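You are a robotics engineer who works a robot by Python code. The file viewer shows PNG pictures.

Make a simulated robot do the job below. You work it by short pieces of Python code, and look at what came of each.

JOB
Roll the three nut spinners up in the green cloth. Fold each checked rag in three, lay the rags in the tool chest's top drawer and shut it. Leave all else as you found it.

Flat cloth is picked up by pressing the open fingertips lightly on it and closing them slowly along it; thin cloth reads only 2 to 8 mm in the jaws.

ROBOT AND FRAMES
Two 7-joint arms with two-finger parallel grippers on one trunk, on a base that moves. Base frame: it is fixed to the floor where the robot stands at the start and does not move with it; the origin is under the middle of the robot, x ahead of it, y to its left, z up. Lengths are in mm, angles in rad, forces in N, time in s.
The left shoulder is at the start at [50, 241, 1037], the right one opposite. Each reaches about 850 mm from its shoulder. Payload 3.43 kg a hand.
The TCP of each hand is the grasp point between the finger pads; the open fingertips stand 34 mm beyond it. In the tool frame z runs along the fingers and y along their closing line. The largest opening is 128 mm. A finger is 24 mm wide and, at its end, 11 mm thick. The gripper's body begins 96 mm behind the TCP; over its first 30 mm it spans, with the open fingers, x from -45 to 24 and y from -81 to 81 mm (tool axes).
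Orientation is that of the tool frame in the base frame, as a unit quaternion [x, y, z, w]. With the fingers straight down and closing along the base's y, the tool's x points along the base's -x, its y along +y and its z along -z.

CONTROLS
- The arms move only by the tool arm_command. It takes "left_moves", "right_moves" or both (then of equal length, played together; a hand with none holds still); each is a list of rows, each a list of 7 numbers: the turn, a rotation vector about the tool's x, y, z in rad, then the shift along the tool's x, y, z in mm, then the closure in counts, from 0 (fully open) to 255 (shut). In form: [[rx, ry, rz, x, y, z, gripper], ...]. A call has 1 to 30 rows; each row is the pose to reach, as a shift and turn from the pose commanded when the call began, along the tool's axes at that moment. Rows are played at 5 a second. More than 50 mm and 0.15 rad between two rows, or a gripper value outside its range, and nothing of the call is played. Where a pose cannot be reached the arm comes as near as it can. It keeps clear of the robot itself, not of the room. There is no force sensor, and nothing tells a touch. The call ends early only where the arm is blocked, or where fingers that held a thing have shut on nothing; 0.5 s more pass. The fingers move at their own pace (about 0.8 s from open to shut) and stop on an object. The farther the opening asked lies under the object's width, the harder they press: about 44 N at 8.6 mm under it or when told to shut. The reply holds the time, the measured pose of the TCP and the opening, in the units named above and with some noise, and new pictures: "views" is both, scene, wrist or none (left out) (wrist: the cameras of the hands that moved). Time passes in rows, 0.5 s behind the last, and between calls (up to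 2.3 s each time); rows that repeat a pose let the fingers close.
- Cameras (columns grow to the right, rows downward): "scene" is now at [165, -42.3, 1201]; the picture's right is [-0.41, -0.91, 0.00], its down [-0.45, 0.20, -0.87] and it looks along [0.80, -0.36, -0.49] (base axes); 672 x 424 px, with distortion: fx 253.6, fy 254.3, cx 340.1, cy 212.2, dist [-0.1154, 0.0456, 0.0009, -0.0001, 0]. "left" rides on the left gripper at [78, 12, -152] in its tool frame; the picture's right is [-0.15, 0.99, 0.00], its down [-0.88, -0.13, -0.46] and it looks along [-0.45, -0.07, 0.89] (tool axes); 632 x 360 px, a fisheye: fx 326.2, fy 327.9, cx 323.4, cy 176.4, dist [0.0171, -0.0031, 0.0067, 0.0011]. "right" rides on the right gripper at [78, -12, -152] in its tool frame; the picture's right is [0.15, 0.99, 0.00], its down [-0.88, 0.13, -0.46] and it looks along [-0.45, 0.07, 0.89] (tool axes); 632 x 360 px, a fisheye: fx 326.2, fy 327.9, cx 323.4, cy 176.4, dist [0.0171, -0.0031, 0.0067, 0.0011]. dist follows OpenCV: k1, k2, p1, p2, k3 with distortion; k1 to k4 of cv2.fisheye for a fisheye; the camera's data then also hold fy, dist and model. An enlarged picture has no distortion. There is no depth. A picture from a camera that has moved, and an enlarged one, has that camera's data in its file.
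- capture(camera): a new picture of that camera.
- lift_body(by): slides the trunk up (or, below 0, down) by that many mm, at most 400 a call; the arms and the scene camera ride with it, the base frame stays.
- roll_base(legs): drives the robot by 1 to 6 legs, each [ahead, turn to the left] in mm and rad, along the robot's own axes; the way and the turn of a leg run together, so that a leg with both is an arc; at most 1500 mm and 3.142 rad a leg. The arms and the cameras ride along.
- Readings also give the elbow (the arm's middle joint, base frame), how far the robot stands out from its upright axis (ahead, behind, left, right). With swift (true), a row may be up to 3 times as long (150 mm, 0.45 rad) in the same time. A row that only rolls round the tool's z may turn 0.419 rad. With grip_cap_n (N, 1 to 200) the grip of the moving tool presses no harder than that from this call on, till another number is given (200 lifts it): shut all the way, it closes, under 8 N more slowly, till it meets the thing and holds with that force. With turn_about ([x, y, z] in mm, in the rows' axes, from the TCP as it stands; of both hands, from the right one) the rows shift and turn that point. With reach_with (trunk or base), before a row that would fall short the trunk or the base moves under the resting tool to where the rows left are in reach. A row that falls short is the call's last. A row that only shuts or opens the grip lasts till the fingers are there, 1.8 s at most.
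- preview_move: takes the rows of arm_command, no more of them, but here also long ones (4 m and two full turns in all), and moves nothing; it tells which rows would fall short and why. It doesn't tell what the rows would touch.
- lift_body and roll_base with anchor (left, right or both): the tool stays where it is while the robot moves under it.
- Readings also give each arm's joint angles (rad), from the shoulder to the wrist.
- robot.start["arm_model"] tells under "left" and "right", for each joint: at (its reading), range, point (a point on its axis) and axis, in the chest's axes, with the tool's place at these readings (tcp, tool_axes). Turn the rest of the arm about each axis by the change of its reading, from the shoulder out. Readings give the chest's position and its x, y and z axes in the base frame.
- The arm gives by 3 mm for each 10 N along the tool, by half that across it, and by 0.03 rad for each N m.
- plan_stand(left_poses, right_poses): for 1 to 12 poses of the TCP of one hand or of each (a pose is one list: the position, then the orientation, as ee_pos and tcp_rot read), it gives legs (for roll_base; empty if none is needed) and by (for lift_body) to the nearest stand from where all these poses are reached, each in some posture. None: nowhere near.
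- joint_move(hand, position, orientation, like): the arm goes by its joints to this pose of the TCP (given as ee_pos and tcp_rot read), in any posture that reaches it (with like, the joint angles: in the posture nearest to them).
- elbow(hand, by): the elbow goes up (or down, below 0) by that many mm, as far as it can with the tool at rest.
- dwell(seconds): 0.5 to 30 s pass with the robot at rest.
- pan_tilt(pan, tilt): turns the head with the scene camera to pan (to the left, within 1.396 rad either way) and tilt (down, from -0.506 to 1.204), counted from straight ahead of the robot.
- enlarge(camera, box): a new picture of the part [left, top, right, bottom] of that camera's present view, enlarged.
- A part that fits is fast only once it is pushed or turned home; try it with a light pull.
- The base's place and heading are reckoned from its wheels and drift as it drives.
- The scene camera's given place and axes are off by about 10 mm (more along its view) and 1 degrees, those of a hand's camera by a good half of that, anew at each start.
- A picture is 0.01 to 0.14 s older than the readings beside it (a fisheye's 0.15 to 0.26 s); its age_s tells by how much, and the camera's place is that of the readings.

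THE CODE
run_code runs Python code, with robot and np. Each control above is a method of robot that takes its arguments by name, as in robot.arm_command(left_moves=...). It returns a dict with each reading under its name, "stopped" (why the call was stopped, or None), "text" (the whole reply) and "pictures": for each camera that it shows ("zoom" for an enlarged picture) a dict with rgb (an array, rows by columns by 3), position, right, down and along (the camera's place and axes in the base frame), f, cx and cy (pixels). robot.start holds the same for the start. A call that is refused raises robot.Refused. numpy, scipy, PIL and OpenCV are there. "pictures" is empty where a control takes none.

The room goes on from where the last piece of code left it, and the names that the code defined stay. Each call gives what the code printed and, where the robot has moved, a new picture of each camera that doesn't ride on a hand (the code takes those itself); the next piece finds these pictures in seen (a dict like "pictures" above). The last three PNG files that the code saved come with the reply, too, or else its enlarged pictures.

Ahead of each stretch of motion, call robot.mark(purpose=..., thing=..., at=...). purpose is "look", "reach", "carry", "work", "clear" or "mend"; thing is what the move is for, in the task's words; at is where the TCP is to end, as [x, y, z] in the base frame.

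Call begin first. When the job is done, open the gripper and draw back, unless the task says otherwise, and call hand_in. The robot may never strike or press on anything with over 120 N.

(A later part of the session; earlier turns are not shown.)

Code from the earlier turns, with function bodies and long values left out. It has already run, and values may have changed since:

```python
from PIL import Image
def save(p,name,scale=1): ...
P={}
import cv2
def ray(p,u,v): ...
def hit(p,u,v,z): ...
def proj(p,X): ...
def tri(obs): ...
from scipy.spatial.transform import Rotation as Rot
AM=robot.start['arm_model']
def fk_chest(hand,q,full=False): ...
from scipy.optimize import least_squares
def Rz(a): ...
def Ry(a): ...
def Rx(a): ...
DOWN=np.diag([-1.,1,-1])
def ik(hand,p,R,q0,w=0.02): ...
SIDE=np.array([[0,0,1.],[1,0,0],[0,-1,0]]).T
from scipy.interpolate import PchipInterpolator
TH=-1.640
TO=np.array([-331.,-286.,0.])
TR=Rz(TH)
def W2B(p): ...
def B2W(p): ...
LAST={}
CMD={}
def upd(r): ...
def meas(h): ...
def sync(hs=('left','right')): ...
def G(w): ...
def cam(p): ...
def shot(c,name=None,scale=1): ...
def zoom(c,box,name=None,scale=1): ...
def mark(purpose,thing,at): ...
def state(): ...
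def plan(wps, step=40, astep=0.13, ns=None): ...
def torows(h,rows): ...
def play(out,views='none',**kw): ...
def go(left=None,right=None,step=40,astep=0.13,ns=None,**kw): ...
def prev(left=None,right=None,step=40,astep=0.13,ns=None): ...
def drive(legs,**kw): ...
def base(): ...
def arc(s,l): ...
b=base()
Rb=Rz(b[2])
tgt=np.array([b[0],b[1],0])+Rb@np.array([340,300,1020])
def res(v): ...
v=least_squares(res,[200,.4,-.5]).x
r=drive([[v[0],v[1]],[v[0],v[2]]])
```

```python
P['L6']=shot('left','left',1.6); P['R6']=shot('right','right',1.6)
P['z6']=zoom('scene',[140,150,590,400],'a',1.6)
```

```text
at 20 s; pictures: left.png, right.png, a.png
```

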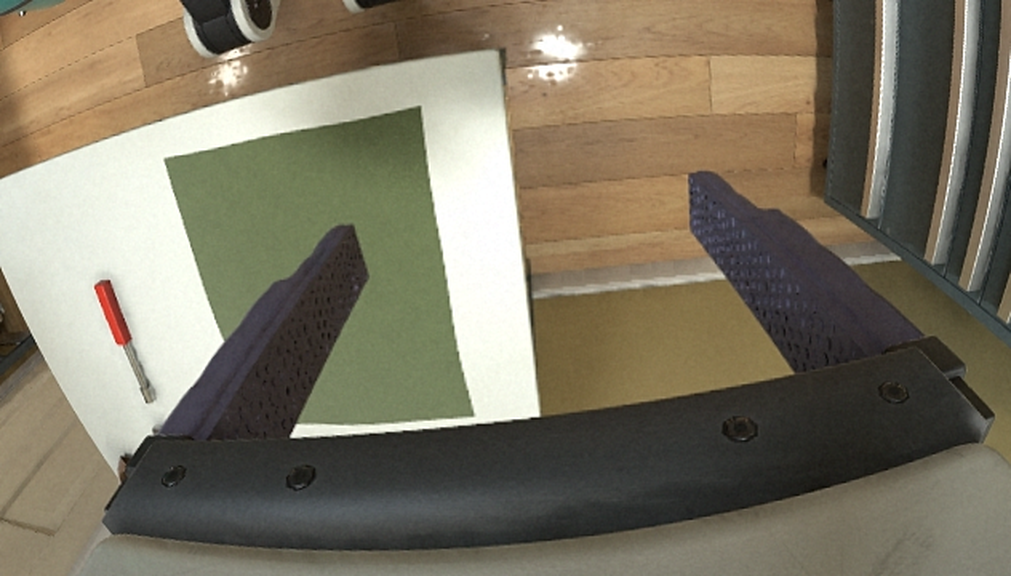

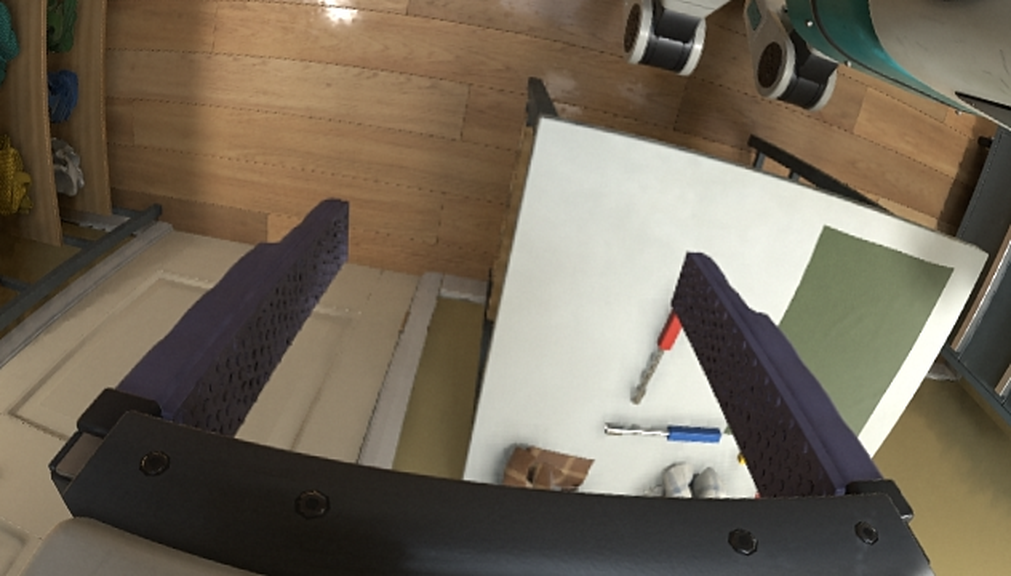

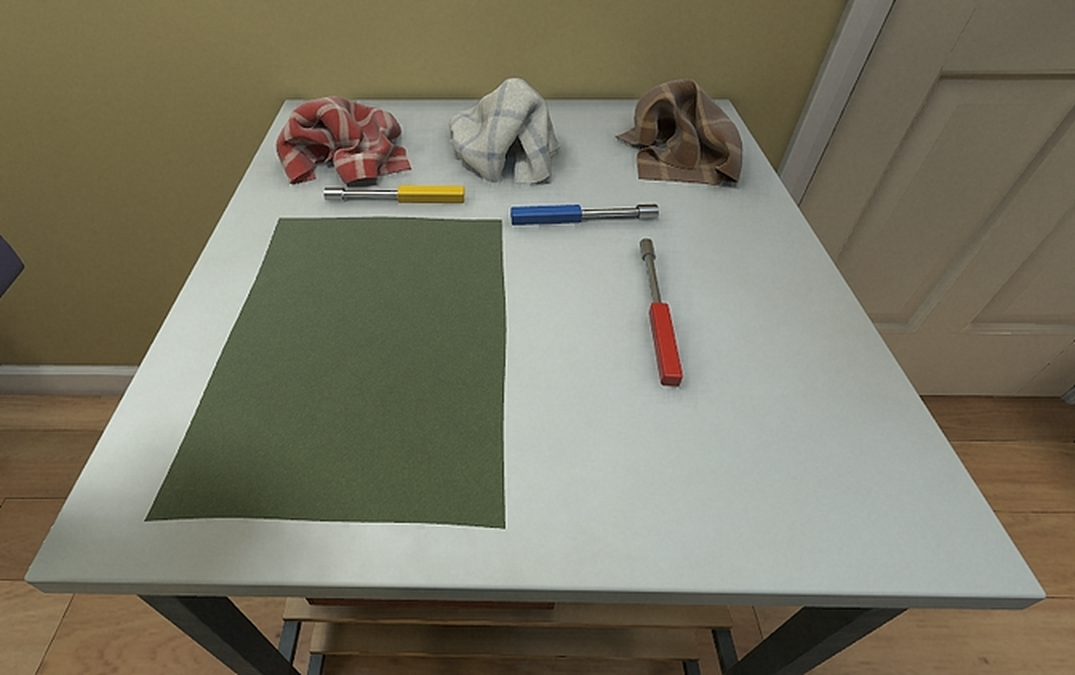

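```python
P['z6y']=zoom('scene',[245,160,355,240],'a',1.5)
P['z6b']=zoom('scene',[345,195,455,310],'b',1.5)
P['z6r']=zoom('scene',[320,150,470,220],'c',1.5)
```

```text
at 20 s; pictures: a.png, b.png, c.png
```

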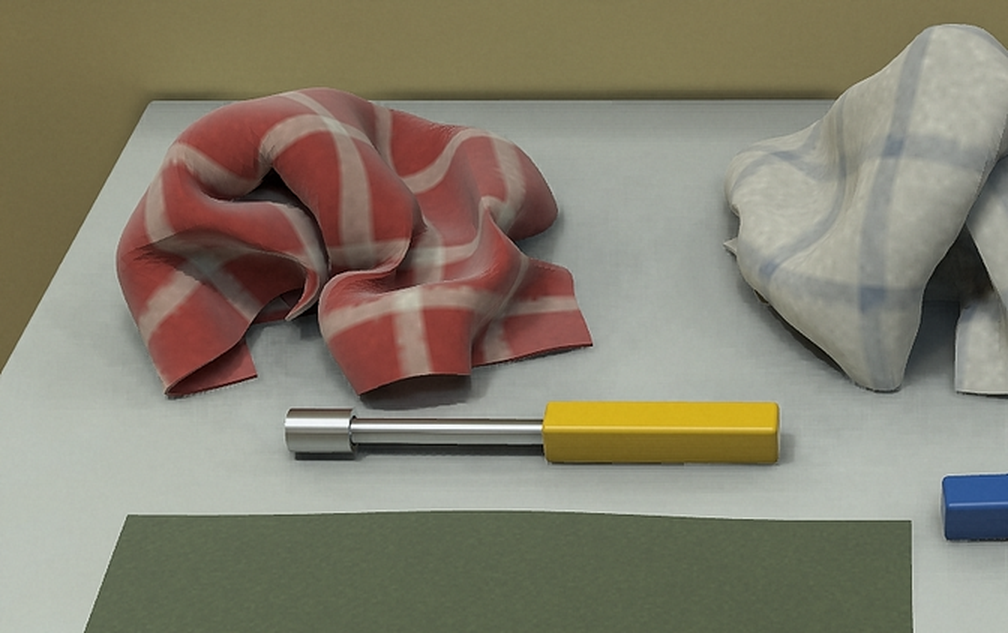

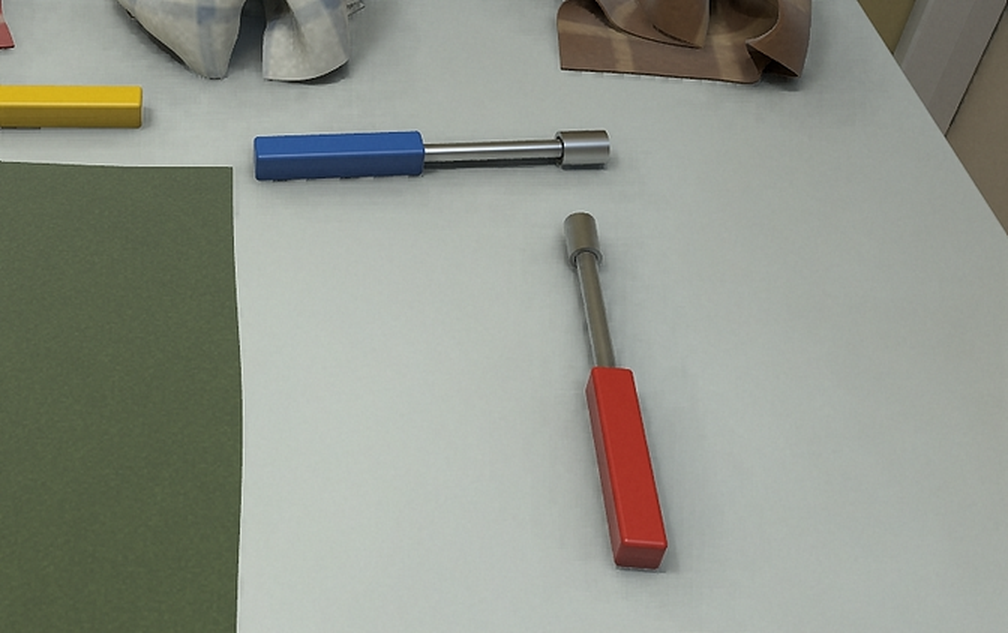

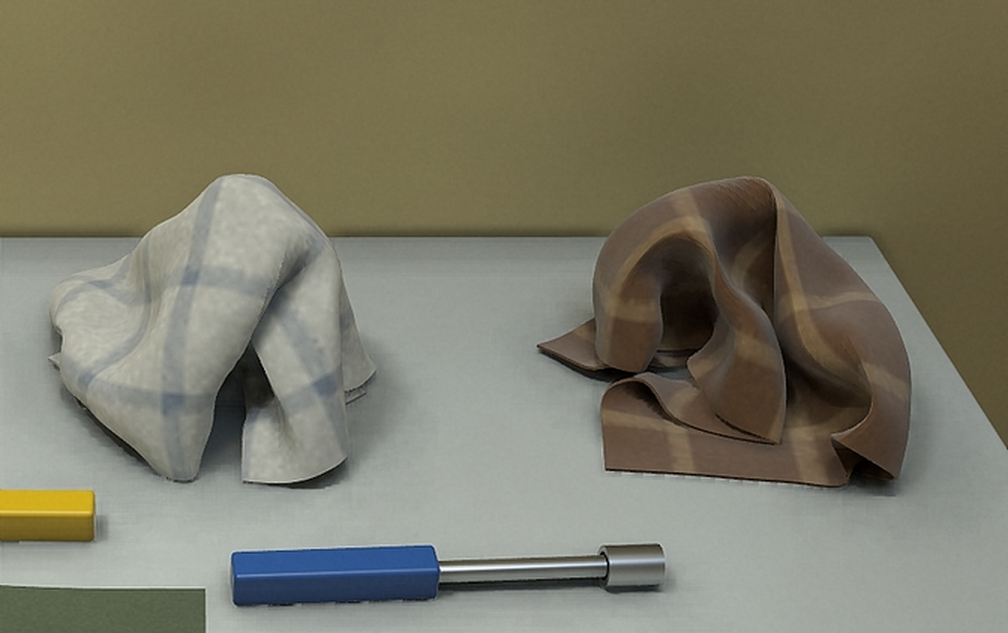

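```python
from PIL import ImageDraw
def refine(c,pn,u,v,half=24,win=14):
    W,H=(672,424) if c=='scene' else (632,360)
    l=int(np.clip(u-half,0,W-2*half)); t=int(np.clip(v-half,0,H-2*half))
    z=zoom(c,[l,t,l+2*half,t+2*half])
    o,d=ray(pn,u,v); uv=proj(z,o+d*500)[0]
    g=cv2.cvtColor(z['rgb'],cv2.COLOR_RGB2GRAY).astype(np.float32); g=cv2.GaussianBlur(g,(0,0),1.5)
    w=int(win*g.shape[1]/300)
    q=cv2.cornerSubPix(g,np.array([[uv]],np.float32),(w,w),(-1,-1),(3,60,0.01))[0,0]
    im=Image.fromarray(z['rgb']); dr=ImageDraw.Draw(im); dr.ellipse([q[0]-3,q[1]-3,q[0]+3,q[1]+3],outline='red')
    im=im.crop((int(q[0])-90,int(q[1])-90,int(q[0])+90,int(q[1])+90))
    return z,q,im
def montage(ims,name,cols=5):
    w,h=ims[0].size; rows=(len(ims)+cols-1)//cols
    M=Image.new('RGB',(w*min(cols,len(ims)),h*rows))
    for i,im in enumerate(ims): M.paste(im,(w*(i%cols),h*(i//cols)))
    M.save(name+'.png')
z6=P['z6'];s6=P['s6'];L6=P['L6'];R6=P['R6']
def nat(z,pn,u,v):
    o,d=ray(z,u,v); return proj(pn,o+d*500)[0]
pts={'tfl':dict(scene=(25,578),left=(498,50),right=(987,254)),'tfr':dict(scene=(1045,596),right=(541,117)),
'cfl':dict(scene=(145,521),left=(420,107),right=(953,267)),'cfr':dict(scene=(505,528),left=(164,158),right=(825,226)),
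'cbl':dict(scene=(278,218),left=(474,416)),'br':dict(scene=(637,180),right=(594,459))}
OBS=[];ims=[]
for n,d in pts.items():
    for c,(u,v) in d.items():
        pn={'scene':s6,'left':L6,'right':R6}[c]
        if c=='scene': u,v=nat(z6,s6,u/1.6,v/1.6)
        else: u,v=u/1.6,v/1.6
        z,q,im=refine(c,pn,u,v); ims.append(im)
        z={k:x for k,x in z.items() if k!='rgb'}
        OBS.append((n,c,z,q))
    print(n,tri([(z,*q) for m,c,z,q in OBS if m==n]))
montage(ims,'a')
print(OBS[1][2],L6['along'])
```

```text
tfl (array([  6.06, 311.6 , 778.78]), [13.9, 8.7, 15.3])
tfr (array([ -10.09, -311.88,  788.82]), [2.6, 2.6])
cfl (array([ 38.42, 249.13, 780.92]), [11.9, 7.3, 13.6])
cfr (array([ 29.34,   8.52, 785.18]), [6.7, 6.8, 8.0])
cbl (array([342.59, 238.77, 764.06]), [2.5, 2.5])
br (array([ 405.45, -163.22,  773.56]), [5.3, 5.3])
{'position': array([  -9.84,  332.82, 1173.  ]), 'right': array([0.14, 0.99, 0.  ]), 'down': array([ 0.88, -0.12,  0.46]), 'along': array([ 0.45, -0.06, -0.89]), 'f': 2357.6, 'cx': 414.3, 'cy': 1441.3, 'age_s': 0.226} [ 0.45 -0.06 -0.89]
at 20 s; pictures: a.png
```

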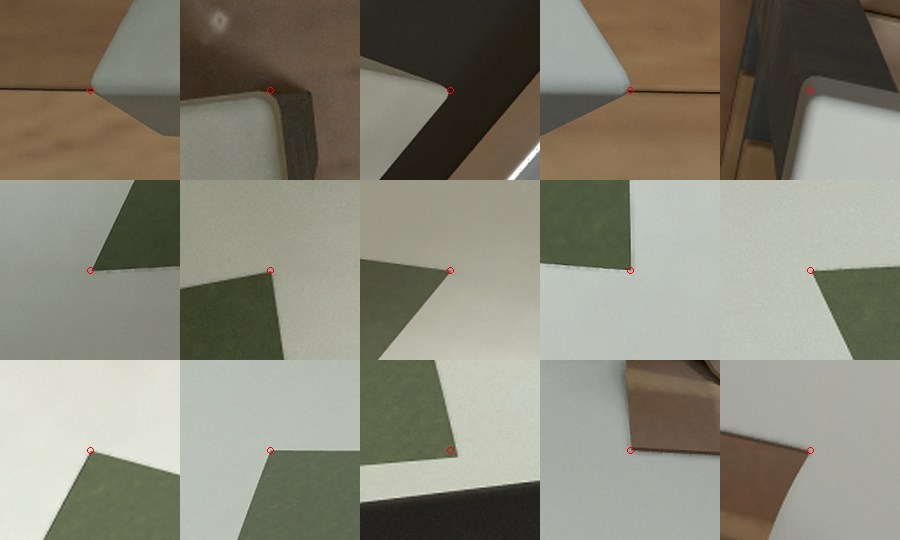

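```python
def tip_pts(h,w=None,pose=None):
    p,R=pose or meas(h); w=LAST[h+'_gripper_width'] if w is None else w
    out={}
    for s in(-1,1):
        for x in(-12,12):
            for t in (0,11):
                out[(s,x,t)]=p+R@np.array([x,s*(w/2+t),34])
    return out
def grid(im,step=50):
    dr=ImageDraw.Draw(im)
    for x in range(0,im.width,step): dr.line([x,0,x,6],fill='yellow'); dr.text((x+2,6),str(x),fill='yellow')
    for y in range(0,im.height,step): dr.line([0,y,6,y],fill='yellow'); dr.text((8,y),str(y),fill='yellow')
    return im
ims=[];FZ={}
for h,pn in(('left',L6),('right',R6)):
    T=tip_pts(h)
    for s in(-1,1):
        c=proj(pn,np.mean([v for k,v in T.items() if k[0]==s],0))[0]
        z=zoom(h,[c[0]-35,c[1]-35,c[0]+35,c[1]+35]); FZ[h,s]=z
        im=Image.fromarray((255*(z['rgb']/255.)**0.7).astype(np.uint8)); dr=ImageDraw.Draw(im)
        for k,v in T.items():
            if k[0]==s:
                q=proj(z,v)[0]; dr.ellipse([q[0]-3,q[1]-3,q[0]+3,q[1]+3],outline='red'); print(h,k,q)
        ims.append(grid(im))
print(ims[0].size)
montage(ims,'a',2)
```

```text
left (-1, -12, 0) [432.07 434.2 ]
left (-1, -12, 11) [313.78 449.92]
left (-1, 12, 0) [353.64 188.53]
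left (-1, 12, 11) [229.29 205.97]
left (1, -12, 0) [237.23 468.78]
left (1, -12, 11) [366.52 451.6 ]
left (1, 12, 0) [236.39 201.49]
left (1, 12, 11) [372.97 182.32]
right (-1, -12, 0) [406.32 469.28]
right (-1, -12, 11) [275.74 451.94]
right (-1, 12, 0) [406.35 199.09]
right (-1, 12, 11) [268.33 179.68]
right (1, -12, 0) [206.24 435.5 ]
right (1, -12, 11) [325.23 451.3 ]
right (1, 12, 0) [285.01 187.69]
right (1, 12, 11) [410.14 205.28]
(632, 632)
at 20 s; pictures: a.png
```

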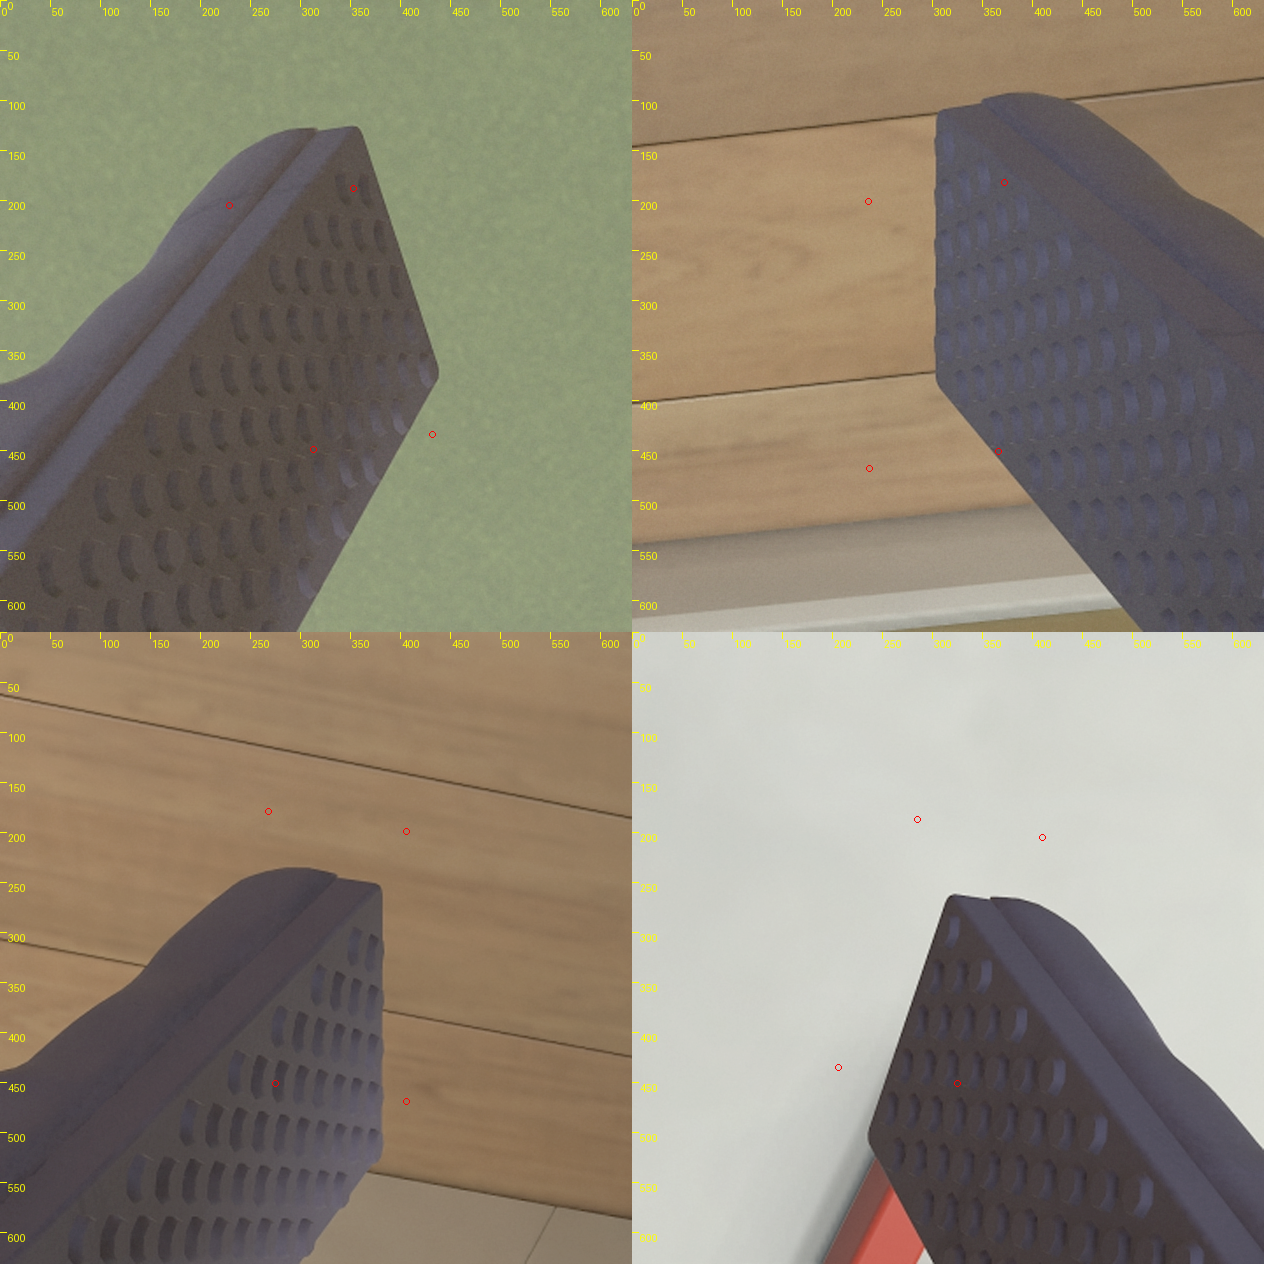

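```python
def light(z): return {k:x for k,x in z.items() if k!='rgb'}
FIX=[]
for h,s,a,b in(('left',-1,(358,125),(440,374)),('left',1,(306,109),(304,383)),('right',-1,(382,252),(383,526)),('right',1,(317,261),(235,505))):
    T=tip_pts(h)
    FIX.append((h,light(FZ[h,s]),np.array(a,float),T[s,12,0],0.4)); FIX.append((h,light(FZ[h,s]),np.array(b,float),T[s,-12,0],0.4))
z=zoom('scene',[95,205,165,275]); P['zf']=z
im=Image.fromarray((255*(z['rgb']/255.)**0.7).astype(np.uint8)); dr=ImageDraw.Draw(im)
for k,v in tip_pts('left').items():
    if k[0]==-1:
        q=proj(z,v)[0]; dr.ellipse([q[0]-3,q[1]-3,q[0]+3,q[1]+3],outline='red'); print(k,q)
grid(im).save('a.png')
P['zr']=zoom('right',[350,215,470,320],'b')
P['zl']=zoom('left',[30,160,130,270],'c')
```

```text
(-1, -12, 0) [350.44 191.01]
(-1, -12, 11) [408.25 191.  ]
(-1, 12, 0) [260.13 288.72]
(-1, 12, 11) [322.13 288.71]
at 20 s; pictures: a.png, b.png, c.png
```

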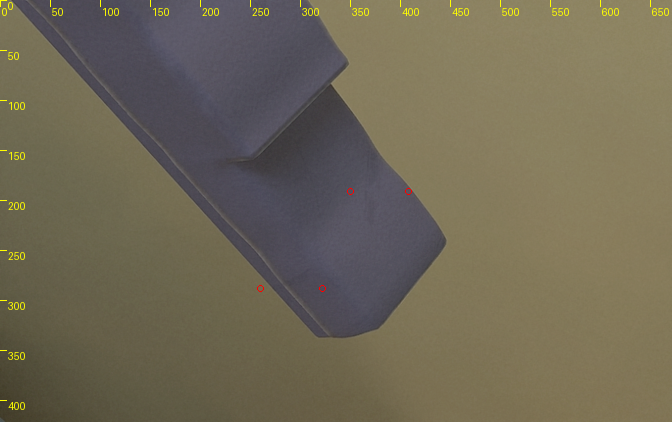

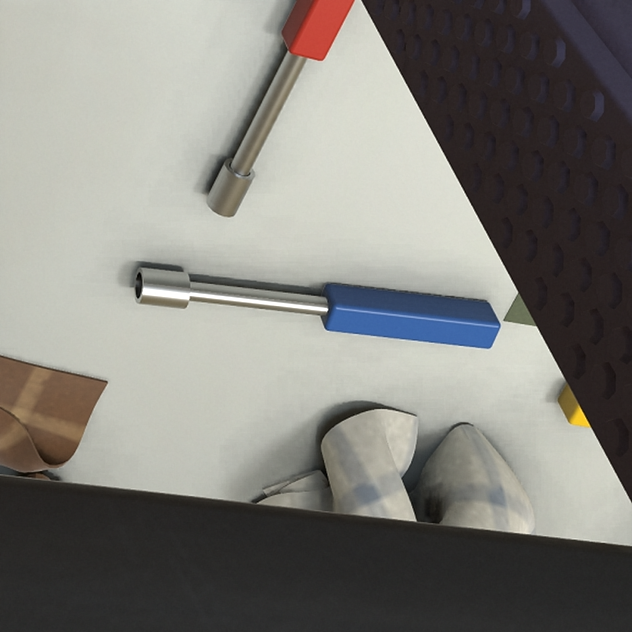

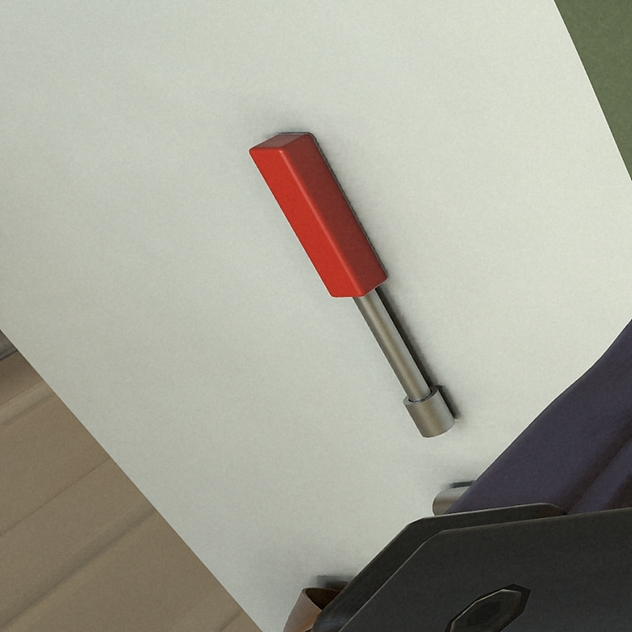

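```python
FIX.append(('scene',light(P['zf']),np.array([317.,337]),tip_pts('left')[-1,12,0],0.7))
OBS=[(n,c,z,np.array(q,float)+(np.array([7,6]) if (n,c)==('cbl','left') else 0)) for n,c,z,q in OBS if n not in('tfl','tfr')]
def addobs(n,c,z,u,v,s=1): OBS.append((n,c,light(z),np.array([u/s,v/s],float)))
addobs('cbr','right',P['zr'],503,321); addobs('cbr','scene',P['z6y'],911,521,1.5)
addobs('wc','right',P['zr'],418,416); addobs('wc','scene',P['z6r'],244,480,1.5)
addobs('rs','right',P['zr'],231,188); addobs('rs','left',P['zl'],429,411); addobs('rs','scene',P['z6b'],582,238,1.5)
addobs('rh','left',P['zl'],287,150); addobs('rh','scene',P['z6b'],620,542,1.5)
PLANE={'cfl':1,'cfr':1,'cbl':1,'cbr':1,'br':2.5}
CAL={c:np.zeros(6) for c in('scene','left','right')}
def corr(p,c,cal=None):
    v=(cal or CAL)[c]; Rc=np.array([p['right'],p['down'],p['along']]).T
    R2=Rc@Rot.from_rotvec(v[3:]).as_matrix(); q=dict(p)
    q['position']=p['position']+Rc@v[:3]; q['right'],q['down'],q['along']=R2.T
    return q
def perp(z,q,X):
    o,d=ray(z,*q); r=X-o; e1=np.cross(d,z['down']); e1/=np.linalg.norm(e1); e2=np.cross(d,e1)
    return np.array([r@e1,r@e2]),np.linalg.norm(r)
def BA(zt_prior=None,verbose=True):
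    names=sorted({o[0] for o in OBS}); X0=[tri([(z,*q) for m,c,z,q in OBS if m==n])[0] for n in names]
    cs=('scene','left','right')
    def unpack(x): return {c:np.r_[x[6*i:6*i+3],x[6*i+3:6*i+6]/1000] for i,c in enumerate(cs)},x[18],dict(zip(names,x[19:].reshape(-1,3)))
    def res(x):
        cal,zt,X=unpack(x); r=[]
        for c in cs:
            s=1 if c=='scene' else 0.6
            r+=list(cal[c][:3]/(np.array([7,7,10])*s))+list(cal[c][3:]/(0.013*s))
        for n,c,z,q in OBS:
            e,d=perp(corr(z,c,cal),q,X[n]); r+=list(e/(0.4+d*0.0008))
        for c,z,q,Xf,s in FIX:
            e,d=perp(corr(z,c,cal),q,Xf); r+=list(e/s)
        for n,h in PLANE.items(): r.append((X[n][2]-zt-h)/0.7)
        if zt_prior: r.append((zt-zt_prior[0])/zt_prior[1])
        return np.array(r)
    s=least_squares(res,np.r_[np.zeros(18),770,np.ravel(X0)])
    cal,zt,X=unpack(s.x); cov=np.linalg.inv(s.jac.T@s.jac); sd=np.sqrt(np.diag(cov))
    if verbose:
        print('cost',s.cost,'n',len(s.fun),'zt',zt,'+-',sd[18])
        for c in cs: print(c,cal[c][:3],np.degrees(cal[c][3:]))
        for i,n in enumerate(names): print(n,X[n],sd[19+3*i:22+3*i],[ (c,np.linalg.norm(perp(corr(z,c,cal),q,X[n])[0]).round(1)) for m,c,z,q in OBS if m==n])
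    CAL.update(cal); return zt,X
ZT,X=BA()
```

```text
cost 13.530894088044926 n 79 zt 778.7361498032784 +- 1.781520586567577
scene [-8.48 -1.68 -7.42] [0.49 0.81 1.43]
left [-2.16  4.63  7.71] [-0.26 -0.26  0.48]
right [-0.93 -5.58  7.07] [ 0.06  0.18 -0.51]
br [ 392.09 -164.24  781.1 ] [2.84 1.38 1.9 ] [('scene', np.float64(0.3)), ('right', np.float64(0.4))]
cbl [339.45 236.8  779.77] [2.41 1.34 1.88] [('scene', np.float64(0.1)), ('left', np.float64(0.1))]
cbr [329.93  -3.34 779.75] [2.39 1.34 1.9 ] [('right', np.float64(0.3)), ('scene', np.float64(0.2))]
cfl [ 40.45 251.12 779.83] [1.21 0.99 1.78] [('scene', np.float64(0.6)), ('left', np.float64(0.3)), ('right', np.float64(0.4))]
cfr [ 30.27  10.29 779.73] [1.33 1.23 1.78] [('scene', np.float64(0.3)), ('left', np.float64(0.2)), ('right', np.float64(0.2))]
rh [ 132.16 -119.18  792.68] [2.05 1.86 3.08] [('left', np.float64(0.1)), ('scene', np.float64(0.1))]
rs [ 272.8  -143.1   787.95] [2.18 1.21 2.38] [('right', np.float64(0.3)), ('left', np.float64(0.5)), ('scene', np.float64(0.7))]
wc [390.03 -21.78 781.59] [3.16 1.49 2.79] [('right', np.float64(0.2)), ('scene', np.float64(0.1))]
at 20 s; pictures: none, as the robot has not moved
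```

```python
def cs_(c,name=None,scale=1):
    p=shot(c,name,scale); q=corr(p,c); q['raw']=light(p); q['cam']=c; return q
def cz(c,box,name=None,scale=1):
    p=zoom(c,box); q=corr(p,c); q['raw']=light(p); q['cam']=c; q['s']=scale
    if name:
        im=Image.fromarray(p['rgb'])
        if scale!=1: im=im.resize((int(im.width*scale),int(im.height*scale)),Image.LANCZOS)
        grid(im,100).save(name+'.png')
    return q
def H(p,u,v,z): s=p.get('s',1); return hit(p,(u+.5)/s-.5,(v+.5)/s-.5,z)
def T3(*obs): return tri([(p,(u+.5)/p.get('s',1)-.5,(v+.5)/p.get('s',1)-.5) for p,u,v in obs])
def boxof(c,pn,pts,m=6):
    uv=proj(pn,pts); W,Hh=(672,424) if c=='scene' else (632,360)
    return [max(0,uv[:,0].min()-m),max(0,uv[:,1].min()-m),min(W,uv[:,0].max()+m),min(Hh,uv[:,1].max()+m)]
def ortho(xr,yr,z,name=None,k=2.0,c='scene',tiles=(2,2),pics=None,gs=50):
    Hh=int((xr[1]-xr[0])*k); W=int((yr[1]-yr[0])*k)
    XX,YY=np.meshgrid(xr[1]-(np.arange(Hh)+.5)/k,yr[1]-(np.arange(W)+.5)/k,indexing='ij')
    out=np.zeros((Hh,W,3),np.uint8); pn=cs_(c) if pics is None else None
    for i in range(tiles[0]):
        for j in range(tiles[1]):
            sl=(slice(i*Hh//tiles[0],(i+1)*Hh//tiles[0]),slice(j*W//tiles[1],(j+1)*W//tiles[1]))
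            Pw=np.stack([XX[sl],YY[sl],np.full(XX[sl].shape,z)],-1)
            if pics is None:
                b=boxof(c,pn,Pw[::8,::8].reshape(-1,3))
                if b[2]-b[0]<12 or b[3]-b[1]<12: continue
                zz=cz(c,b)
            else: zz=pics
            if 'model' in zz: uv=proj(zz,Pw.reshape(-1,3))
            else:
                D=Pw.reshape(-1,3)-zz['position']; d=D@zz['along']; uv=np.stack([zz['cx']+zz['f']*(D@zz['right'])/d,zz['cy']+zz['f']*(D@zz['down'])/d],1)
            uv=uv.reshape(Pw.shape[0],Pw.shape[1],2).astype(np.float32)
            out[sl]=cv2.remap(zz['rgb'],uv[...,0],uv[...,1],cv2.INTER_CUBIC)
    if name:
        im=Image.fromarray(out).convert('RGBA'); ov=Image.new('RGBA',im.size); dr=ImageDraw.Draw(ov)
        for x in range(int(np.ceil(xr[0]/gs))*gs,int(xr[1])+1,gs):
            v=(xr[1]-x)*k; dr.line([0,v,W,v],fill=(0,255,255,70)); dr.text((2,v+1),str(x),fill=(255,255,0,255))
        for y in range(int(np.ceil(yr[0]/gs))*gs,int(yr[1])+1,gs):
            u=(yr[1]-y)*k; dr.line([u,0,u,Hh],fill=(0,255,255,70)); dr.text((u+2,2),str(y),fill=(255,255,0,255))
        Image.alpha_composite(im,ov).convert('RGB').save(name+'.png')
    return out
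o=ortho((-30,600),(-350,340),ZT,'a',1.6)
o=ortho((110,400),(-200,220),ZT+15,'b',2.8,gs=20)
```

```text
at 20 s; pictures: a.png, b.png
```

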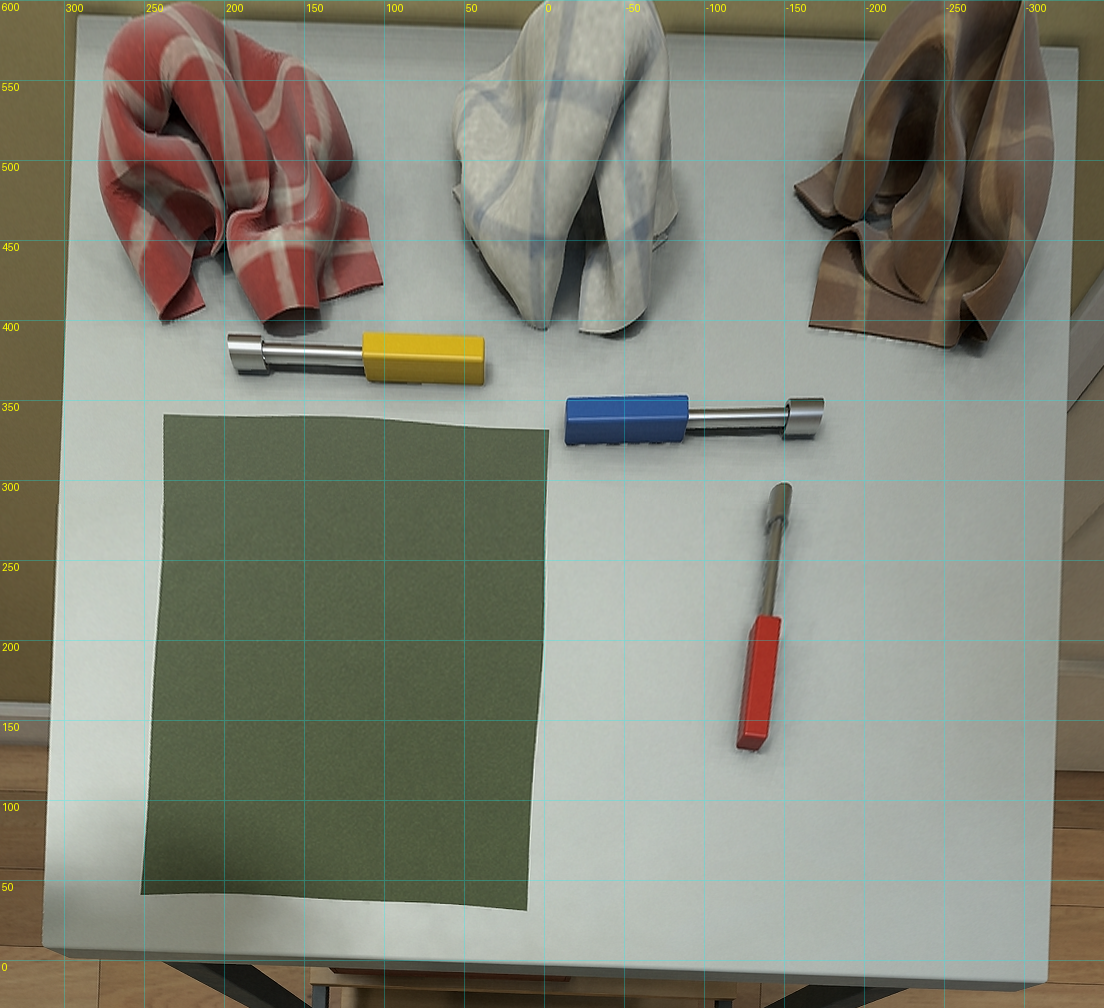

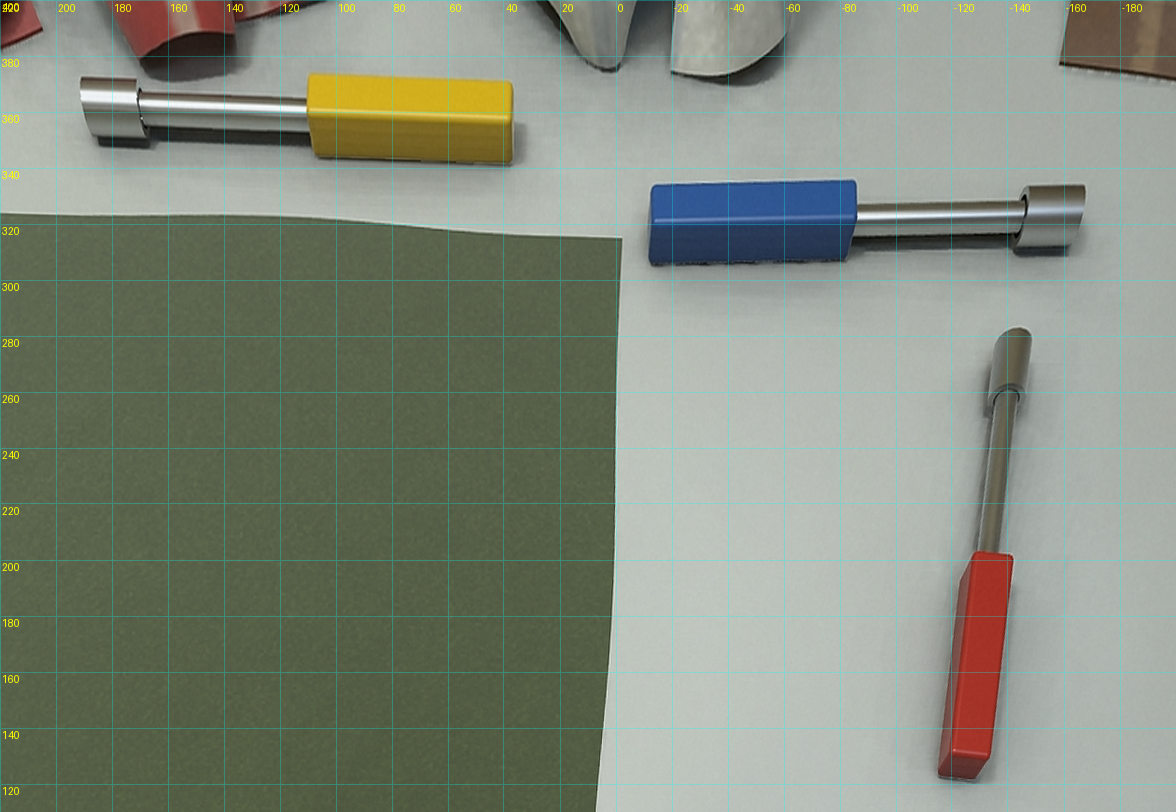

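```python
# re-square the table frame
dth=-0.035; do=np.array([-3.,-1,0]); Rd=Rz(dth)
def N_(p): return Rd.T@(np.array(p,float)-do)
def Ncam(z):
    q=dict(z); q['position']=N_(z['position'])
    for k in('right','down','along'): q[k]=Rd.T@z[k]
    return q
TO=W2B(do); TH+=dth; TR=Rz(TH)
OBS=[(n,c,Ncam(z),q) for n,c,z,q in OBS]; FIX=[(c,Ncam(z),q,N_(Xf),s) for c,z,q,Xf,s in FIX]
sync(); state()
ZT=778.7
def tool(butt,sh):
    b=N_([*butt,ZT]); s=N_([*sh,ZT]); d=(s-b)/np.linalg.norm(s-b); return dict(b=b,s=s,d=d,a=np.arctan2(d[1],d[0]),g=s-15*d)
YEL=tool((364.5,37.5),(367,110)); BLU=tool((327.5,-12),(329,-85.5)); RED=tool((130.5,-126.7),(202.5,-134.3))
for t in(YEL,BLU,RED): print(t)
for n in('cfl','cfr','cbl','cbr'): print(n,N_(X[n]))
def ori(yaw=0,pitch=0,roll=0):
    # yaw about Z; pitch>0: fingers point toward the yawed +X (hand leans back); roll about yawed X
    return Rz(yaw)@Ry(-pitch)@Rx(roll)@DOWN
def tcp(tip,R): return np.array(tip,float)-34*R[:,2]
UP=np.array([0,0,1.])
nred=np.array([-RED['d'][1],RED['d'][0],0])
Ry1=ori(YEL['a'],-0.35); Ry2=ori(RED['a'],-0.35)
py1=tcp(YEL['g']+6.5*UP,Ry1); py2=tcp(RED['g']+33*nred+7*UP,Ry2)
prev(left=[(py1+70*UP,Ry1,G(36)),(py1,None),(py1+50*UP,None),(py2+40*UP,Ry2),(py2,None)])
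Rb1=ori(BLU['a']); Rb2=ori(RED['a'])
pb1=tcp(BLU['g']+3*UP,Rb1); pb2=tcp(RED['g']-33*nred+3.5*UP,Rb2)
prev(right=[(pb1+70*UP,Rb1,G(36)),(pb1,None),(pb1+50*UP,None),(pb2+40*UP,Rb2),(pb2,None),(pb2+40*UP,None),([130,165,860],ori(-np.pi/2)),([130,165,817],None)])
```

```text
left [  59.52  324.64 1020.  ] cmd-d [0. 0. 0.] rot err 0.000 w 128.1 q [2.218, 1.122, -1.58, 1.967, -1.061, 1.976, -2.192] elb [-122.  528. 1129.]
right [   6.54 -332.13 1112.2 ] cmd-d [0. 0. 0.] rot err 0.000 w 128.1 q [0.326, 2.356, 0.264, 1.874, -0.623, 1.834, -2.728] elb [-255. -447. 1254.]
robot [-269.38   12.34] hd 0.043 chest [-271.38    9.31 1036.8 ] t 19.6 stopped None
{'b': array([365.93,  51.34, 778.7 ]), 's': array([365.89, 123.88, 778.7 ]), 'd': array([-0.,  1.,  0.]), 'a': np.float64(1.5713272257953896), 'g': array([365.9 , 108.88, 778.7 ])}
{'b': array([330.68,   0.57, 778.7 ]), 's': array([334.75, -72.83, 778.7 ]), 'd': array([ 0.06, -1.  ,  0.  ]), 'a': np.float64(-1.5153909961083578), 'g': array([333.92, -57.85, 778.7 ])}
{'b': array([ 137.82, -120.95,  778.7 ]), 's': array([ 210.04, -126.03,  778.7 ]), 'd': array([ 1.  , -0.07,  0.  ]), 'a': np.float64(-0.07016612322188359), 'g': array([ 195.08, -124.98,  778.7 ])}
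cfl [ 34.6  253.49 779.83]
cfr [ 32.85  12.44 779.73]
cbl [333.92 249.64 779.77]
cbr [332.81   9.31 779.75]
32 rows: left hand would fall short: row 20, 25, 26, 27, 28, 29, 30 (row 20: the arm is stretched; short by 8.0 mm and 0.07 rad; no clear posture reaches the last pose from here; it does with the base 100.0 mm ahead and 0.0 to the left; it does with the tool turned by [-0.524, 0.087, 0.0] rad about the base axes; with reach_with the robot looks for a place from which the rows are in reach)
49 rows: right hand would fall short: row 5, 6, 7, 8, 9, 10, 11, 12, 13, 14, 15, 16, 17, 18, 24, 25, 26, 27, 28, 29, 30 (row 5: joint 2, 6 at its end (1 is at the shoulder); short by 49.0 mm and 0.14 rad; another posture of the arm reaches the last pose; with reach_with the robot looks for a place from which the rows are in reach)
at 20 s; pictures: scene
```

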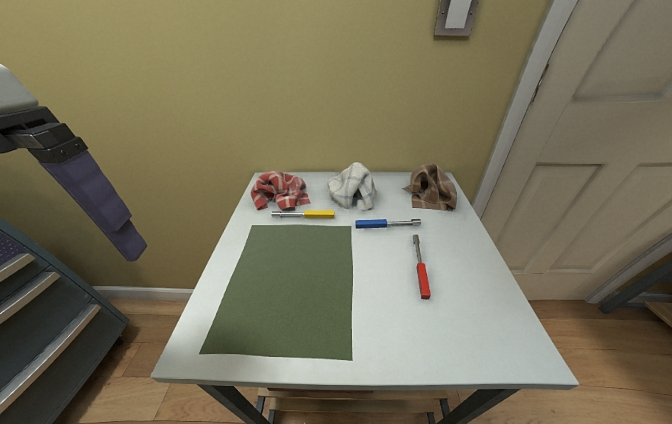

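```python
Lc=cz('left',[90,0,270,70],'a',1.3); Rc=cz('right',[380,0,540,90],'b',1.3); Sc=cz('scene',[190,370,520,424],'c',1.5)
```

```text
at 20 s; pictures: a.png, b.png, c.png
```

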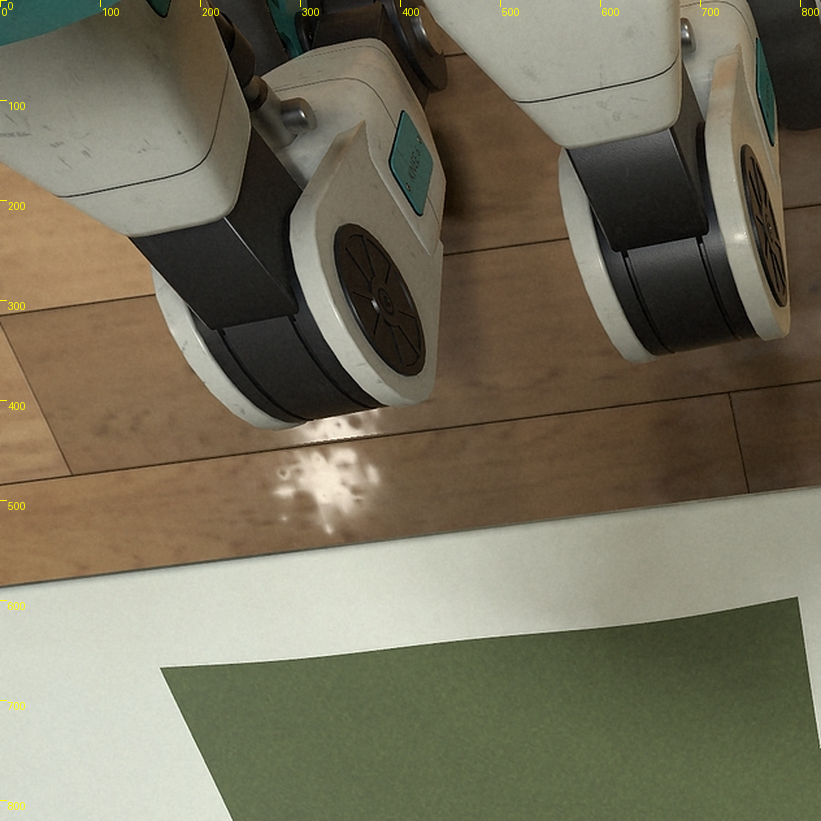

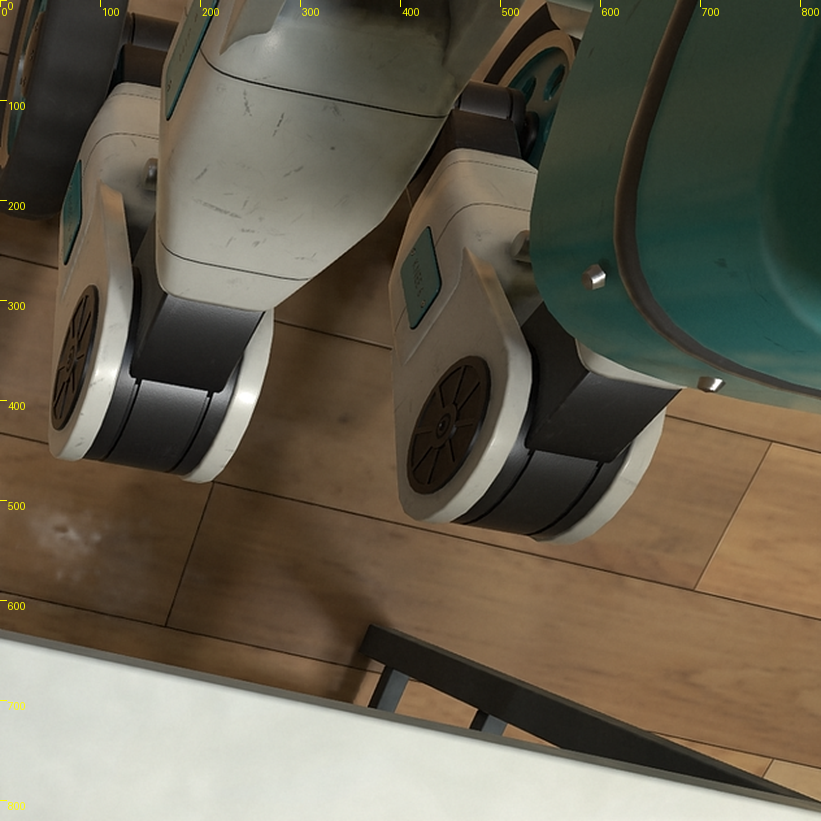

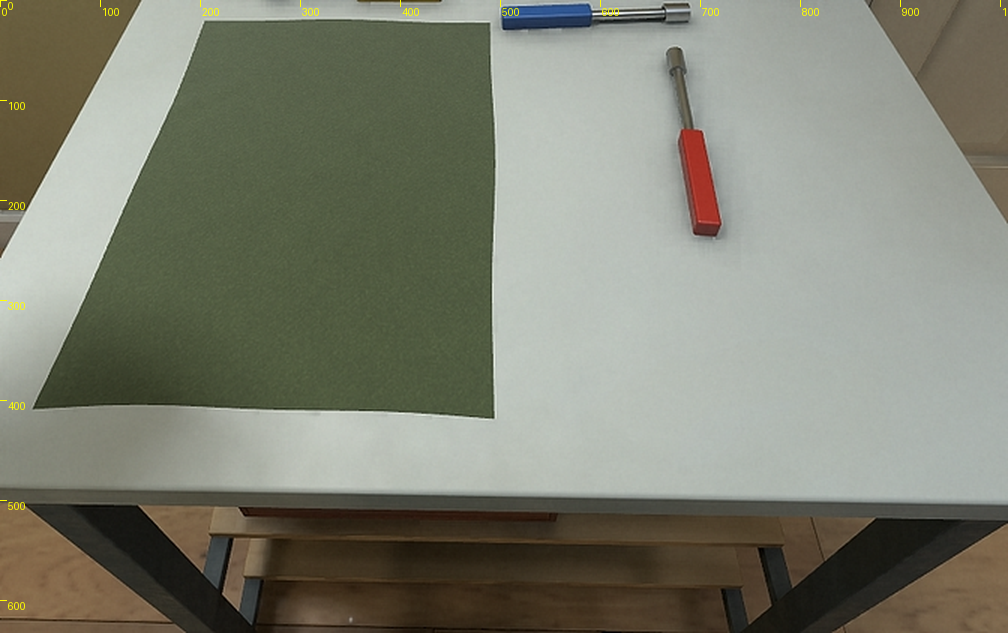

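```python
print('R knee',T3((Lc,340,420),(Rc,135,474)),'L knee',T3((Lc,705,350),(Rc,495,533)))
for z in (250,300,350,400): print(z,H(Sc,208,535,z),H(Sc,783,545,z))
print('foot',H(Rc,370,626,0))
```

```text
R knee (array([ -64.57, -109.35,  386.04]), [0.2, 0.2]) L knee (array([-77.31, 145.2 , 386.1 ]), [0.4, 0.4])
250 [101.85 304.24 250.  ] [ 101.77 -303.2   250.  ]
300 [ 90.56 289.34 300.  ] [  90.49 -285.73  300.  ]
350 [ 79.27 274.44 350.  ] [  79.2  -268.25  350.  ]
400 [ 67.98 259.53 400.  ] [  67.92 -250.78  400.  ]
foot [ 27.72 279.9    0.  ]
at 20 s; pictures: none, as the robot has not moved
```

```python
mark('reach','nut spinners on the table',[120,320,1020])
r=drive([[48,-0.043]]); state()
def redo(names,guess,c='scene'):
    pn=cs_(c); out={};ims=[]
    for n in names:
        u,v=proj(pn,guess[n])[0]
        raw=dict(pn['raw']); z,q,im=refine(c,raw,u,v); ims.append(im); out[n]=(light(z),q)
    montage(ims,'m'); return out
XC={n:N_(X[n]) for n in X}
o=redo(['cfl','cfr','cbl','cbr','br'],XC)
for n,(z,q) in o.items(): print(n,hit(corr(z,'scene'),*q,XC[n][2])-XC[n])
```

```text
[] None
left [ 120.86  310.14 1020.  ] cmd-d [0. 0. 0.] rot err 0.000 w 128.1 q [2.218, 1.122, -1.58, 1.965, -1.061, 1.976, -2.192] elb [ -51.  521. 1129.]
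right [  38.93 -343.73 1112.2 ] cmd-d [0. 0. 0.] rot err 0.000 w 128.1 q [0.326, 2.356, 0.264, 1.874, -0.623, 1.834, -2.728] elb [-228. -446. 1254.]
robot [-221.95    7.75] hd -0.003 chest [-223.76    9.67 1036.8 ] t 20.8 stopped None
cfl [-0.92  0.09  0.  ]
cfr [-0.57  0.01  0.  ]
cbl [-0.08  0.39  0.  ]
cbr [-0.21 -0.34  0.  ]
br [-0.05  0.53  0.  ]
at 21 s; pictures: scene, m.png
```

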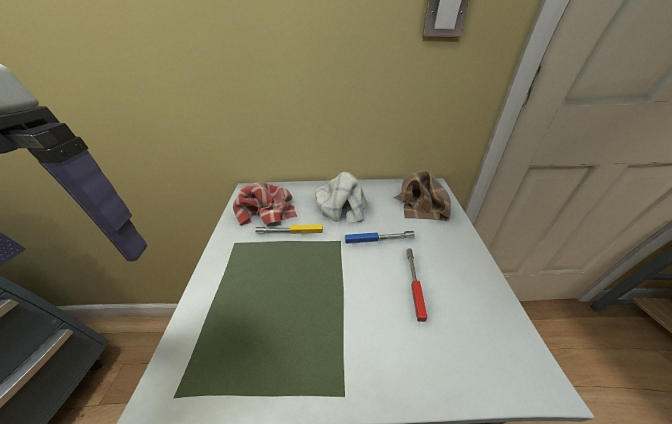

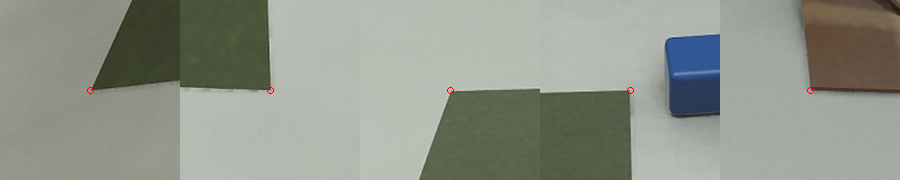

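```python
for n,(z,q) in o.items(): OBS.append((n,'scene',z,np.array(q,float)))
Ry1=ori(YEL['a']); Ry2=ori(RED['a'])
py1=tcp(YEL['g']+3*UP,Ry1); py2=tcp(RED['g']+33*nred+3.5*UP,Ry2)
r=prev(left=[(py1+75*UP,Ry1,G(34)),(py1,None),(py1+50*UP,None),(py2+40*UP,Ry2),(py2,None)])
if 'every row' in r['text']:
    mark('reach','yellow nut spinner',py1)
    go(left=[(py1+75*UP,Ry1,G(34))],step=32); state()
    L7=cs_('left','left',1.6)
```

```text
31 rows: every row is in reach
NOTE ["left joints allow a turn about the tool's z of: [2.094, -4.014]"]
left [366.05 108.65 890.5 ] cmd-d [ 0.15 -0.23 -0.2 ] rot err 0.007 w 33.8 q [1.857, 0.173, -1.85, 0.904, -1.208, 1.578, -0.876] elb [ 124.  285. 1119.]
right [  38.89 -343.43 1112.4 ] cmd-d [-0.03  0.3   0.2 ] rot err 0.000 w 128.1 q [0.326, 2.358, 0.264, 1.874, -0.623, 1.834, -2.728] elb [-228. -446. 1254.]
robot [-221.75    7.77] hd -0.004 chest [-223.78    9.87 1036.9 ] t 23.9 stopped None
at 24 s; pictures: scene, left.png
```

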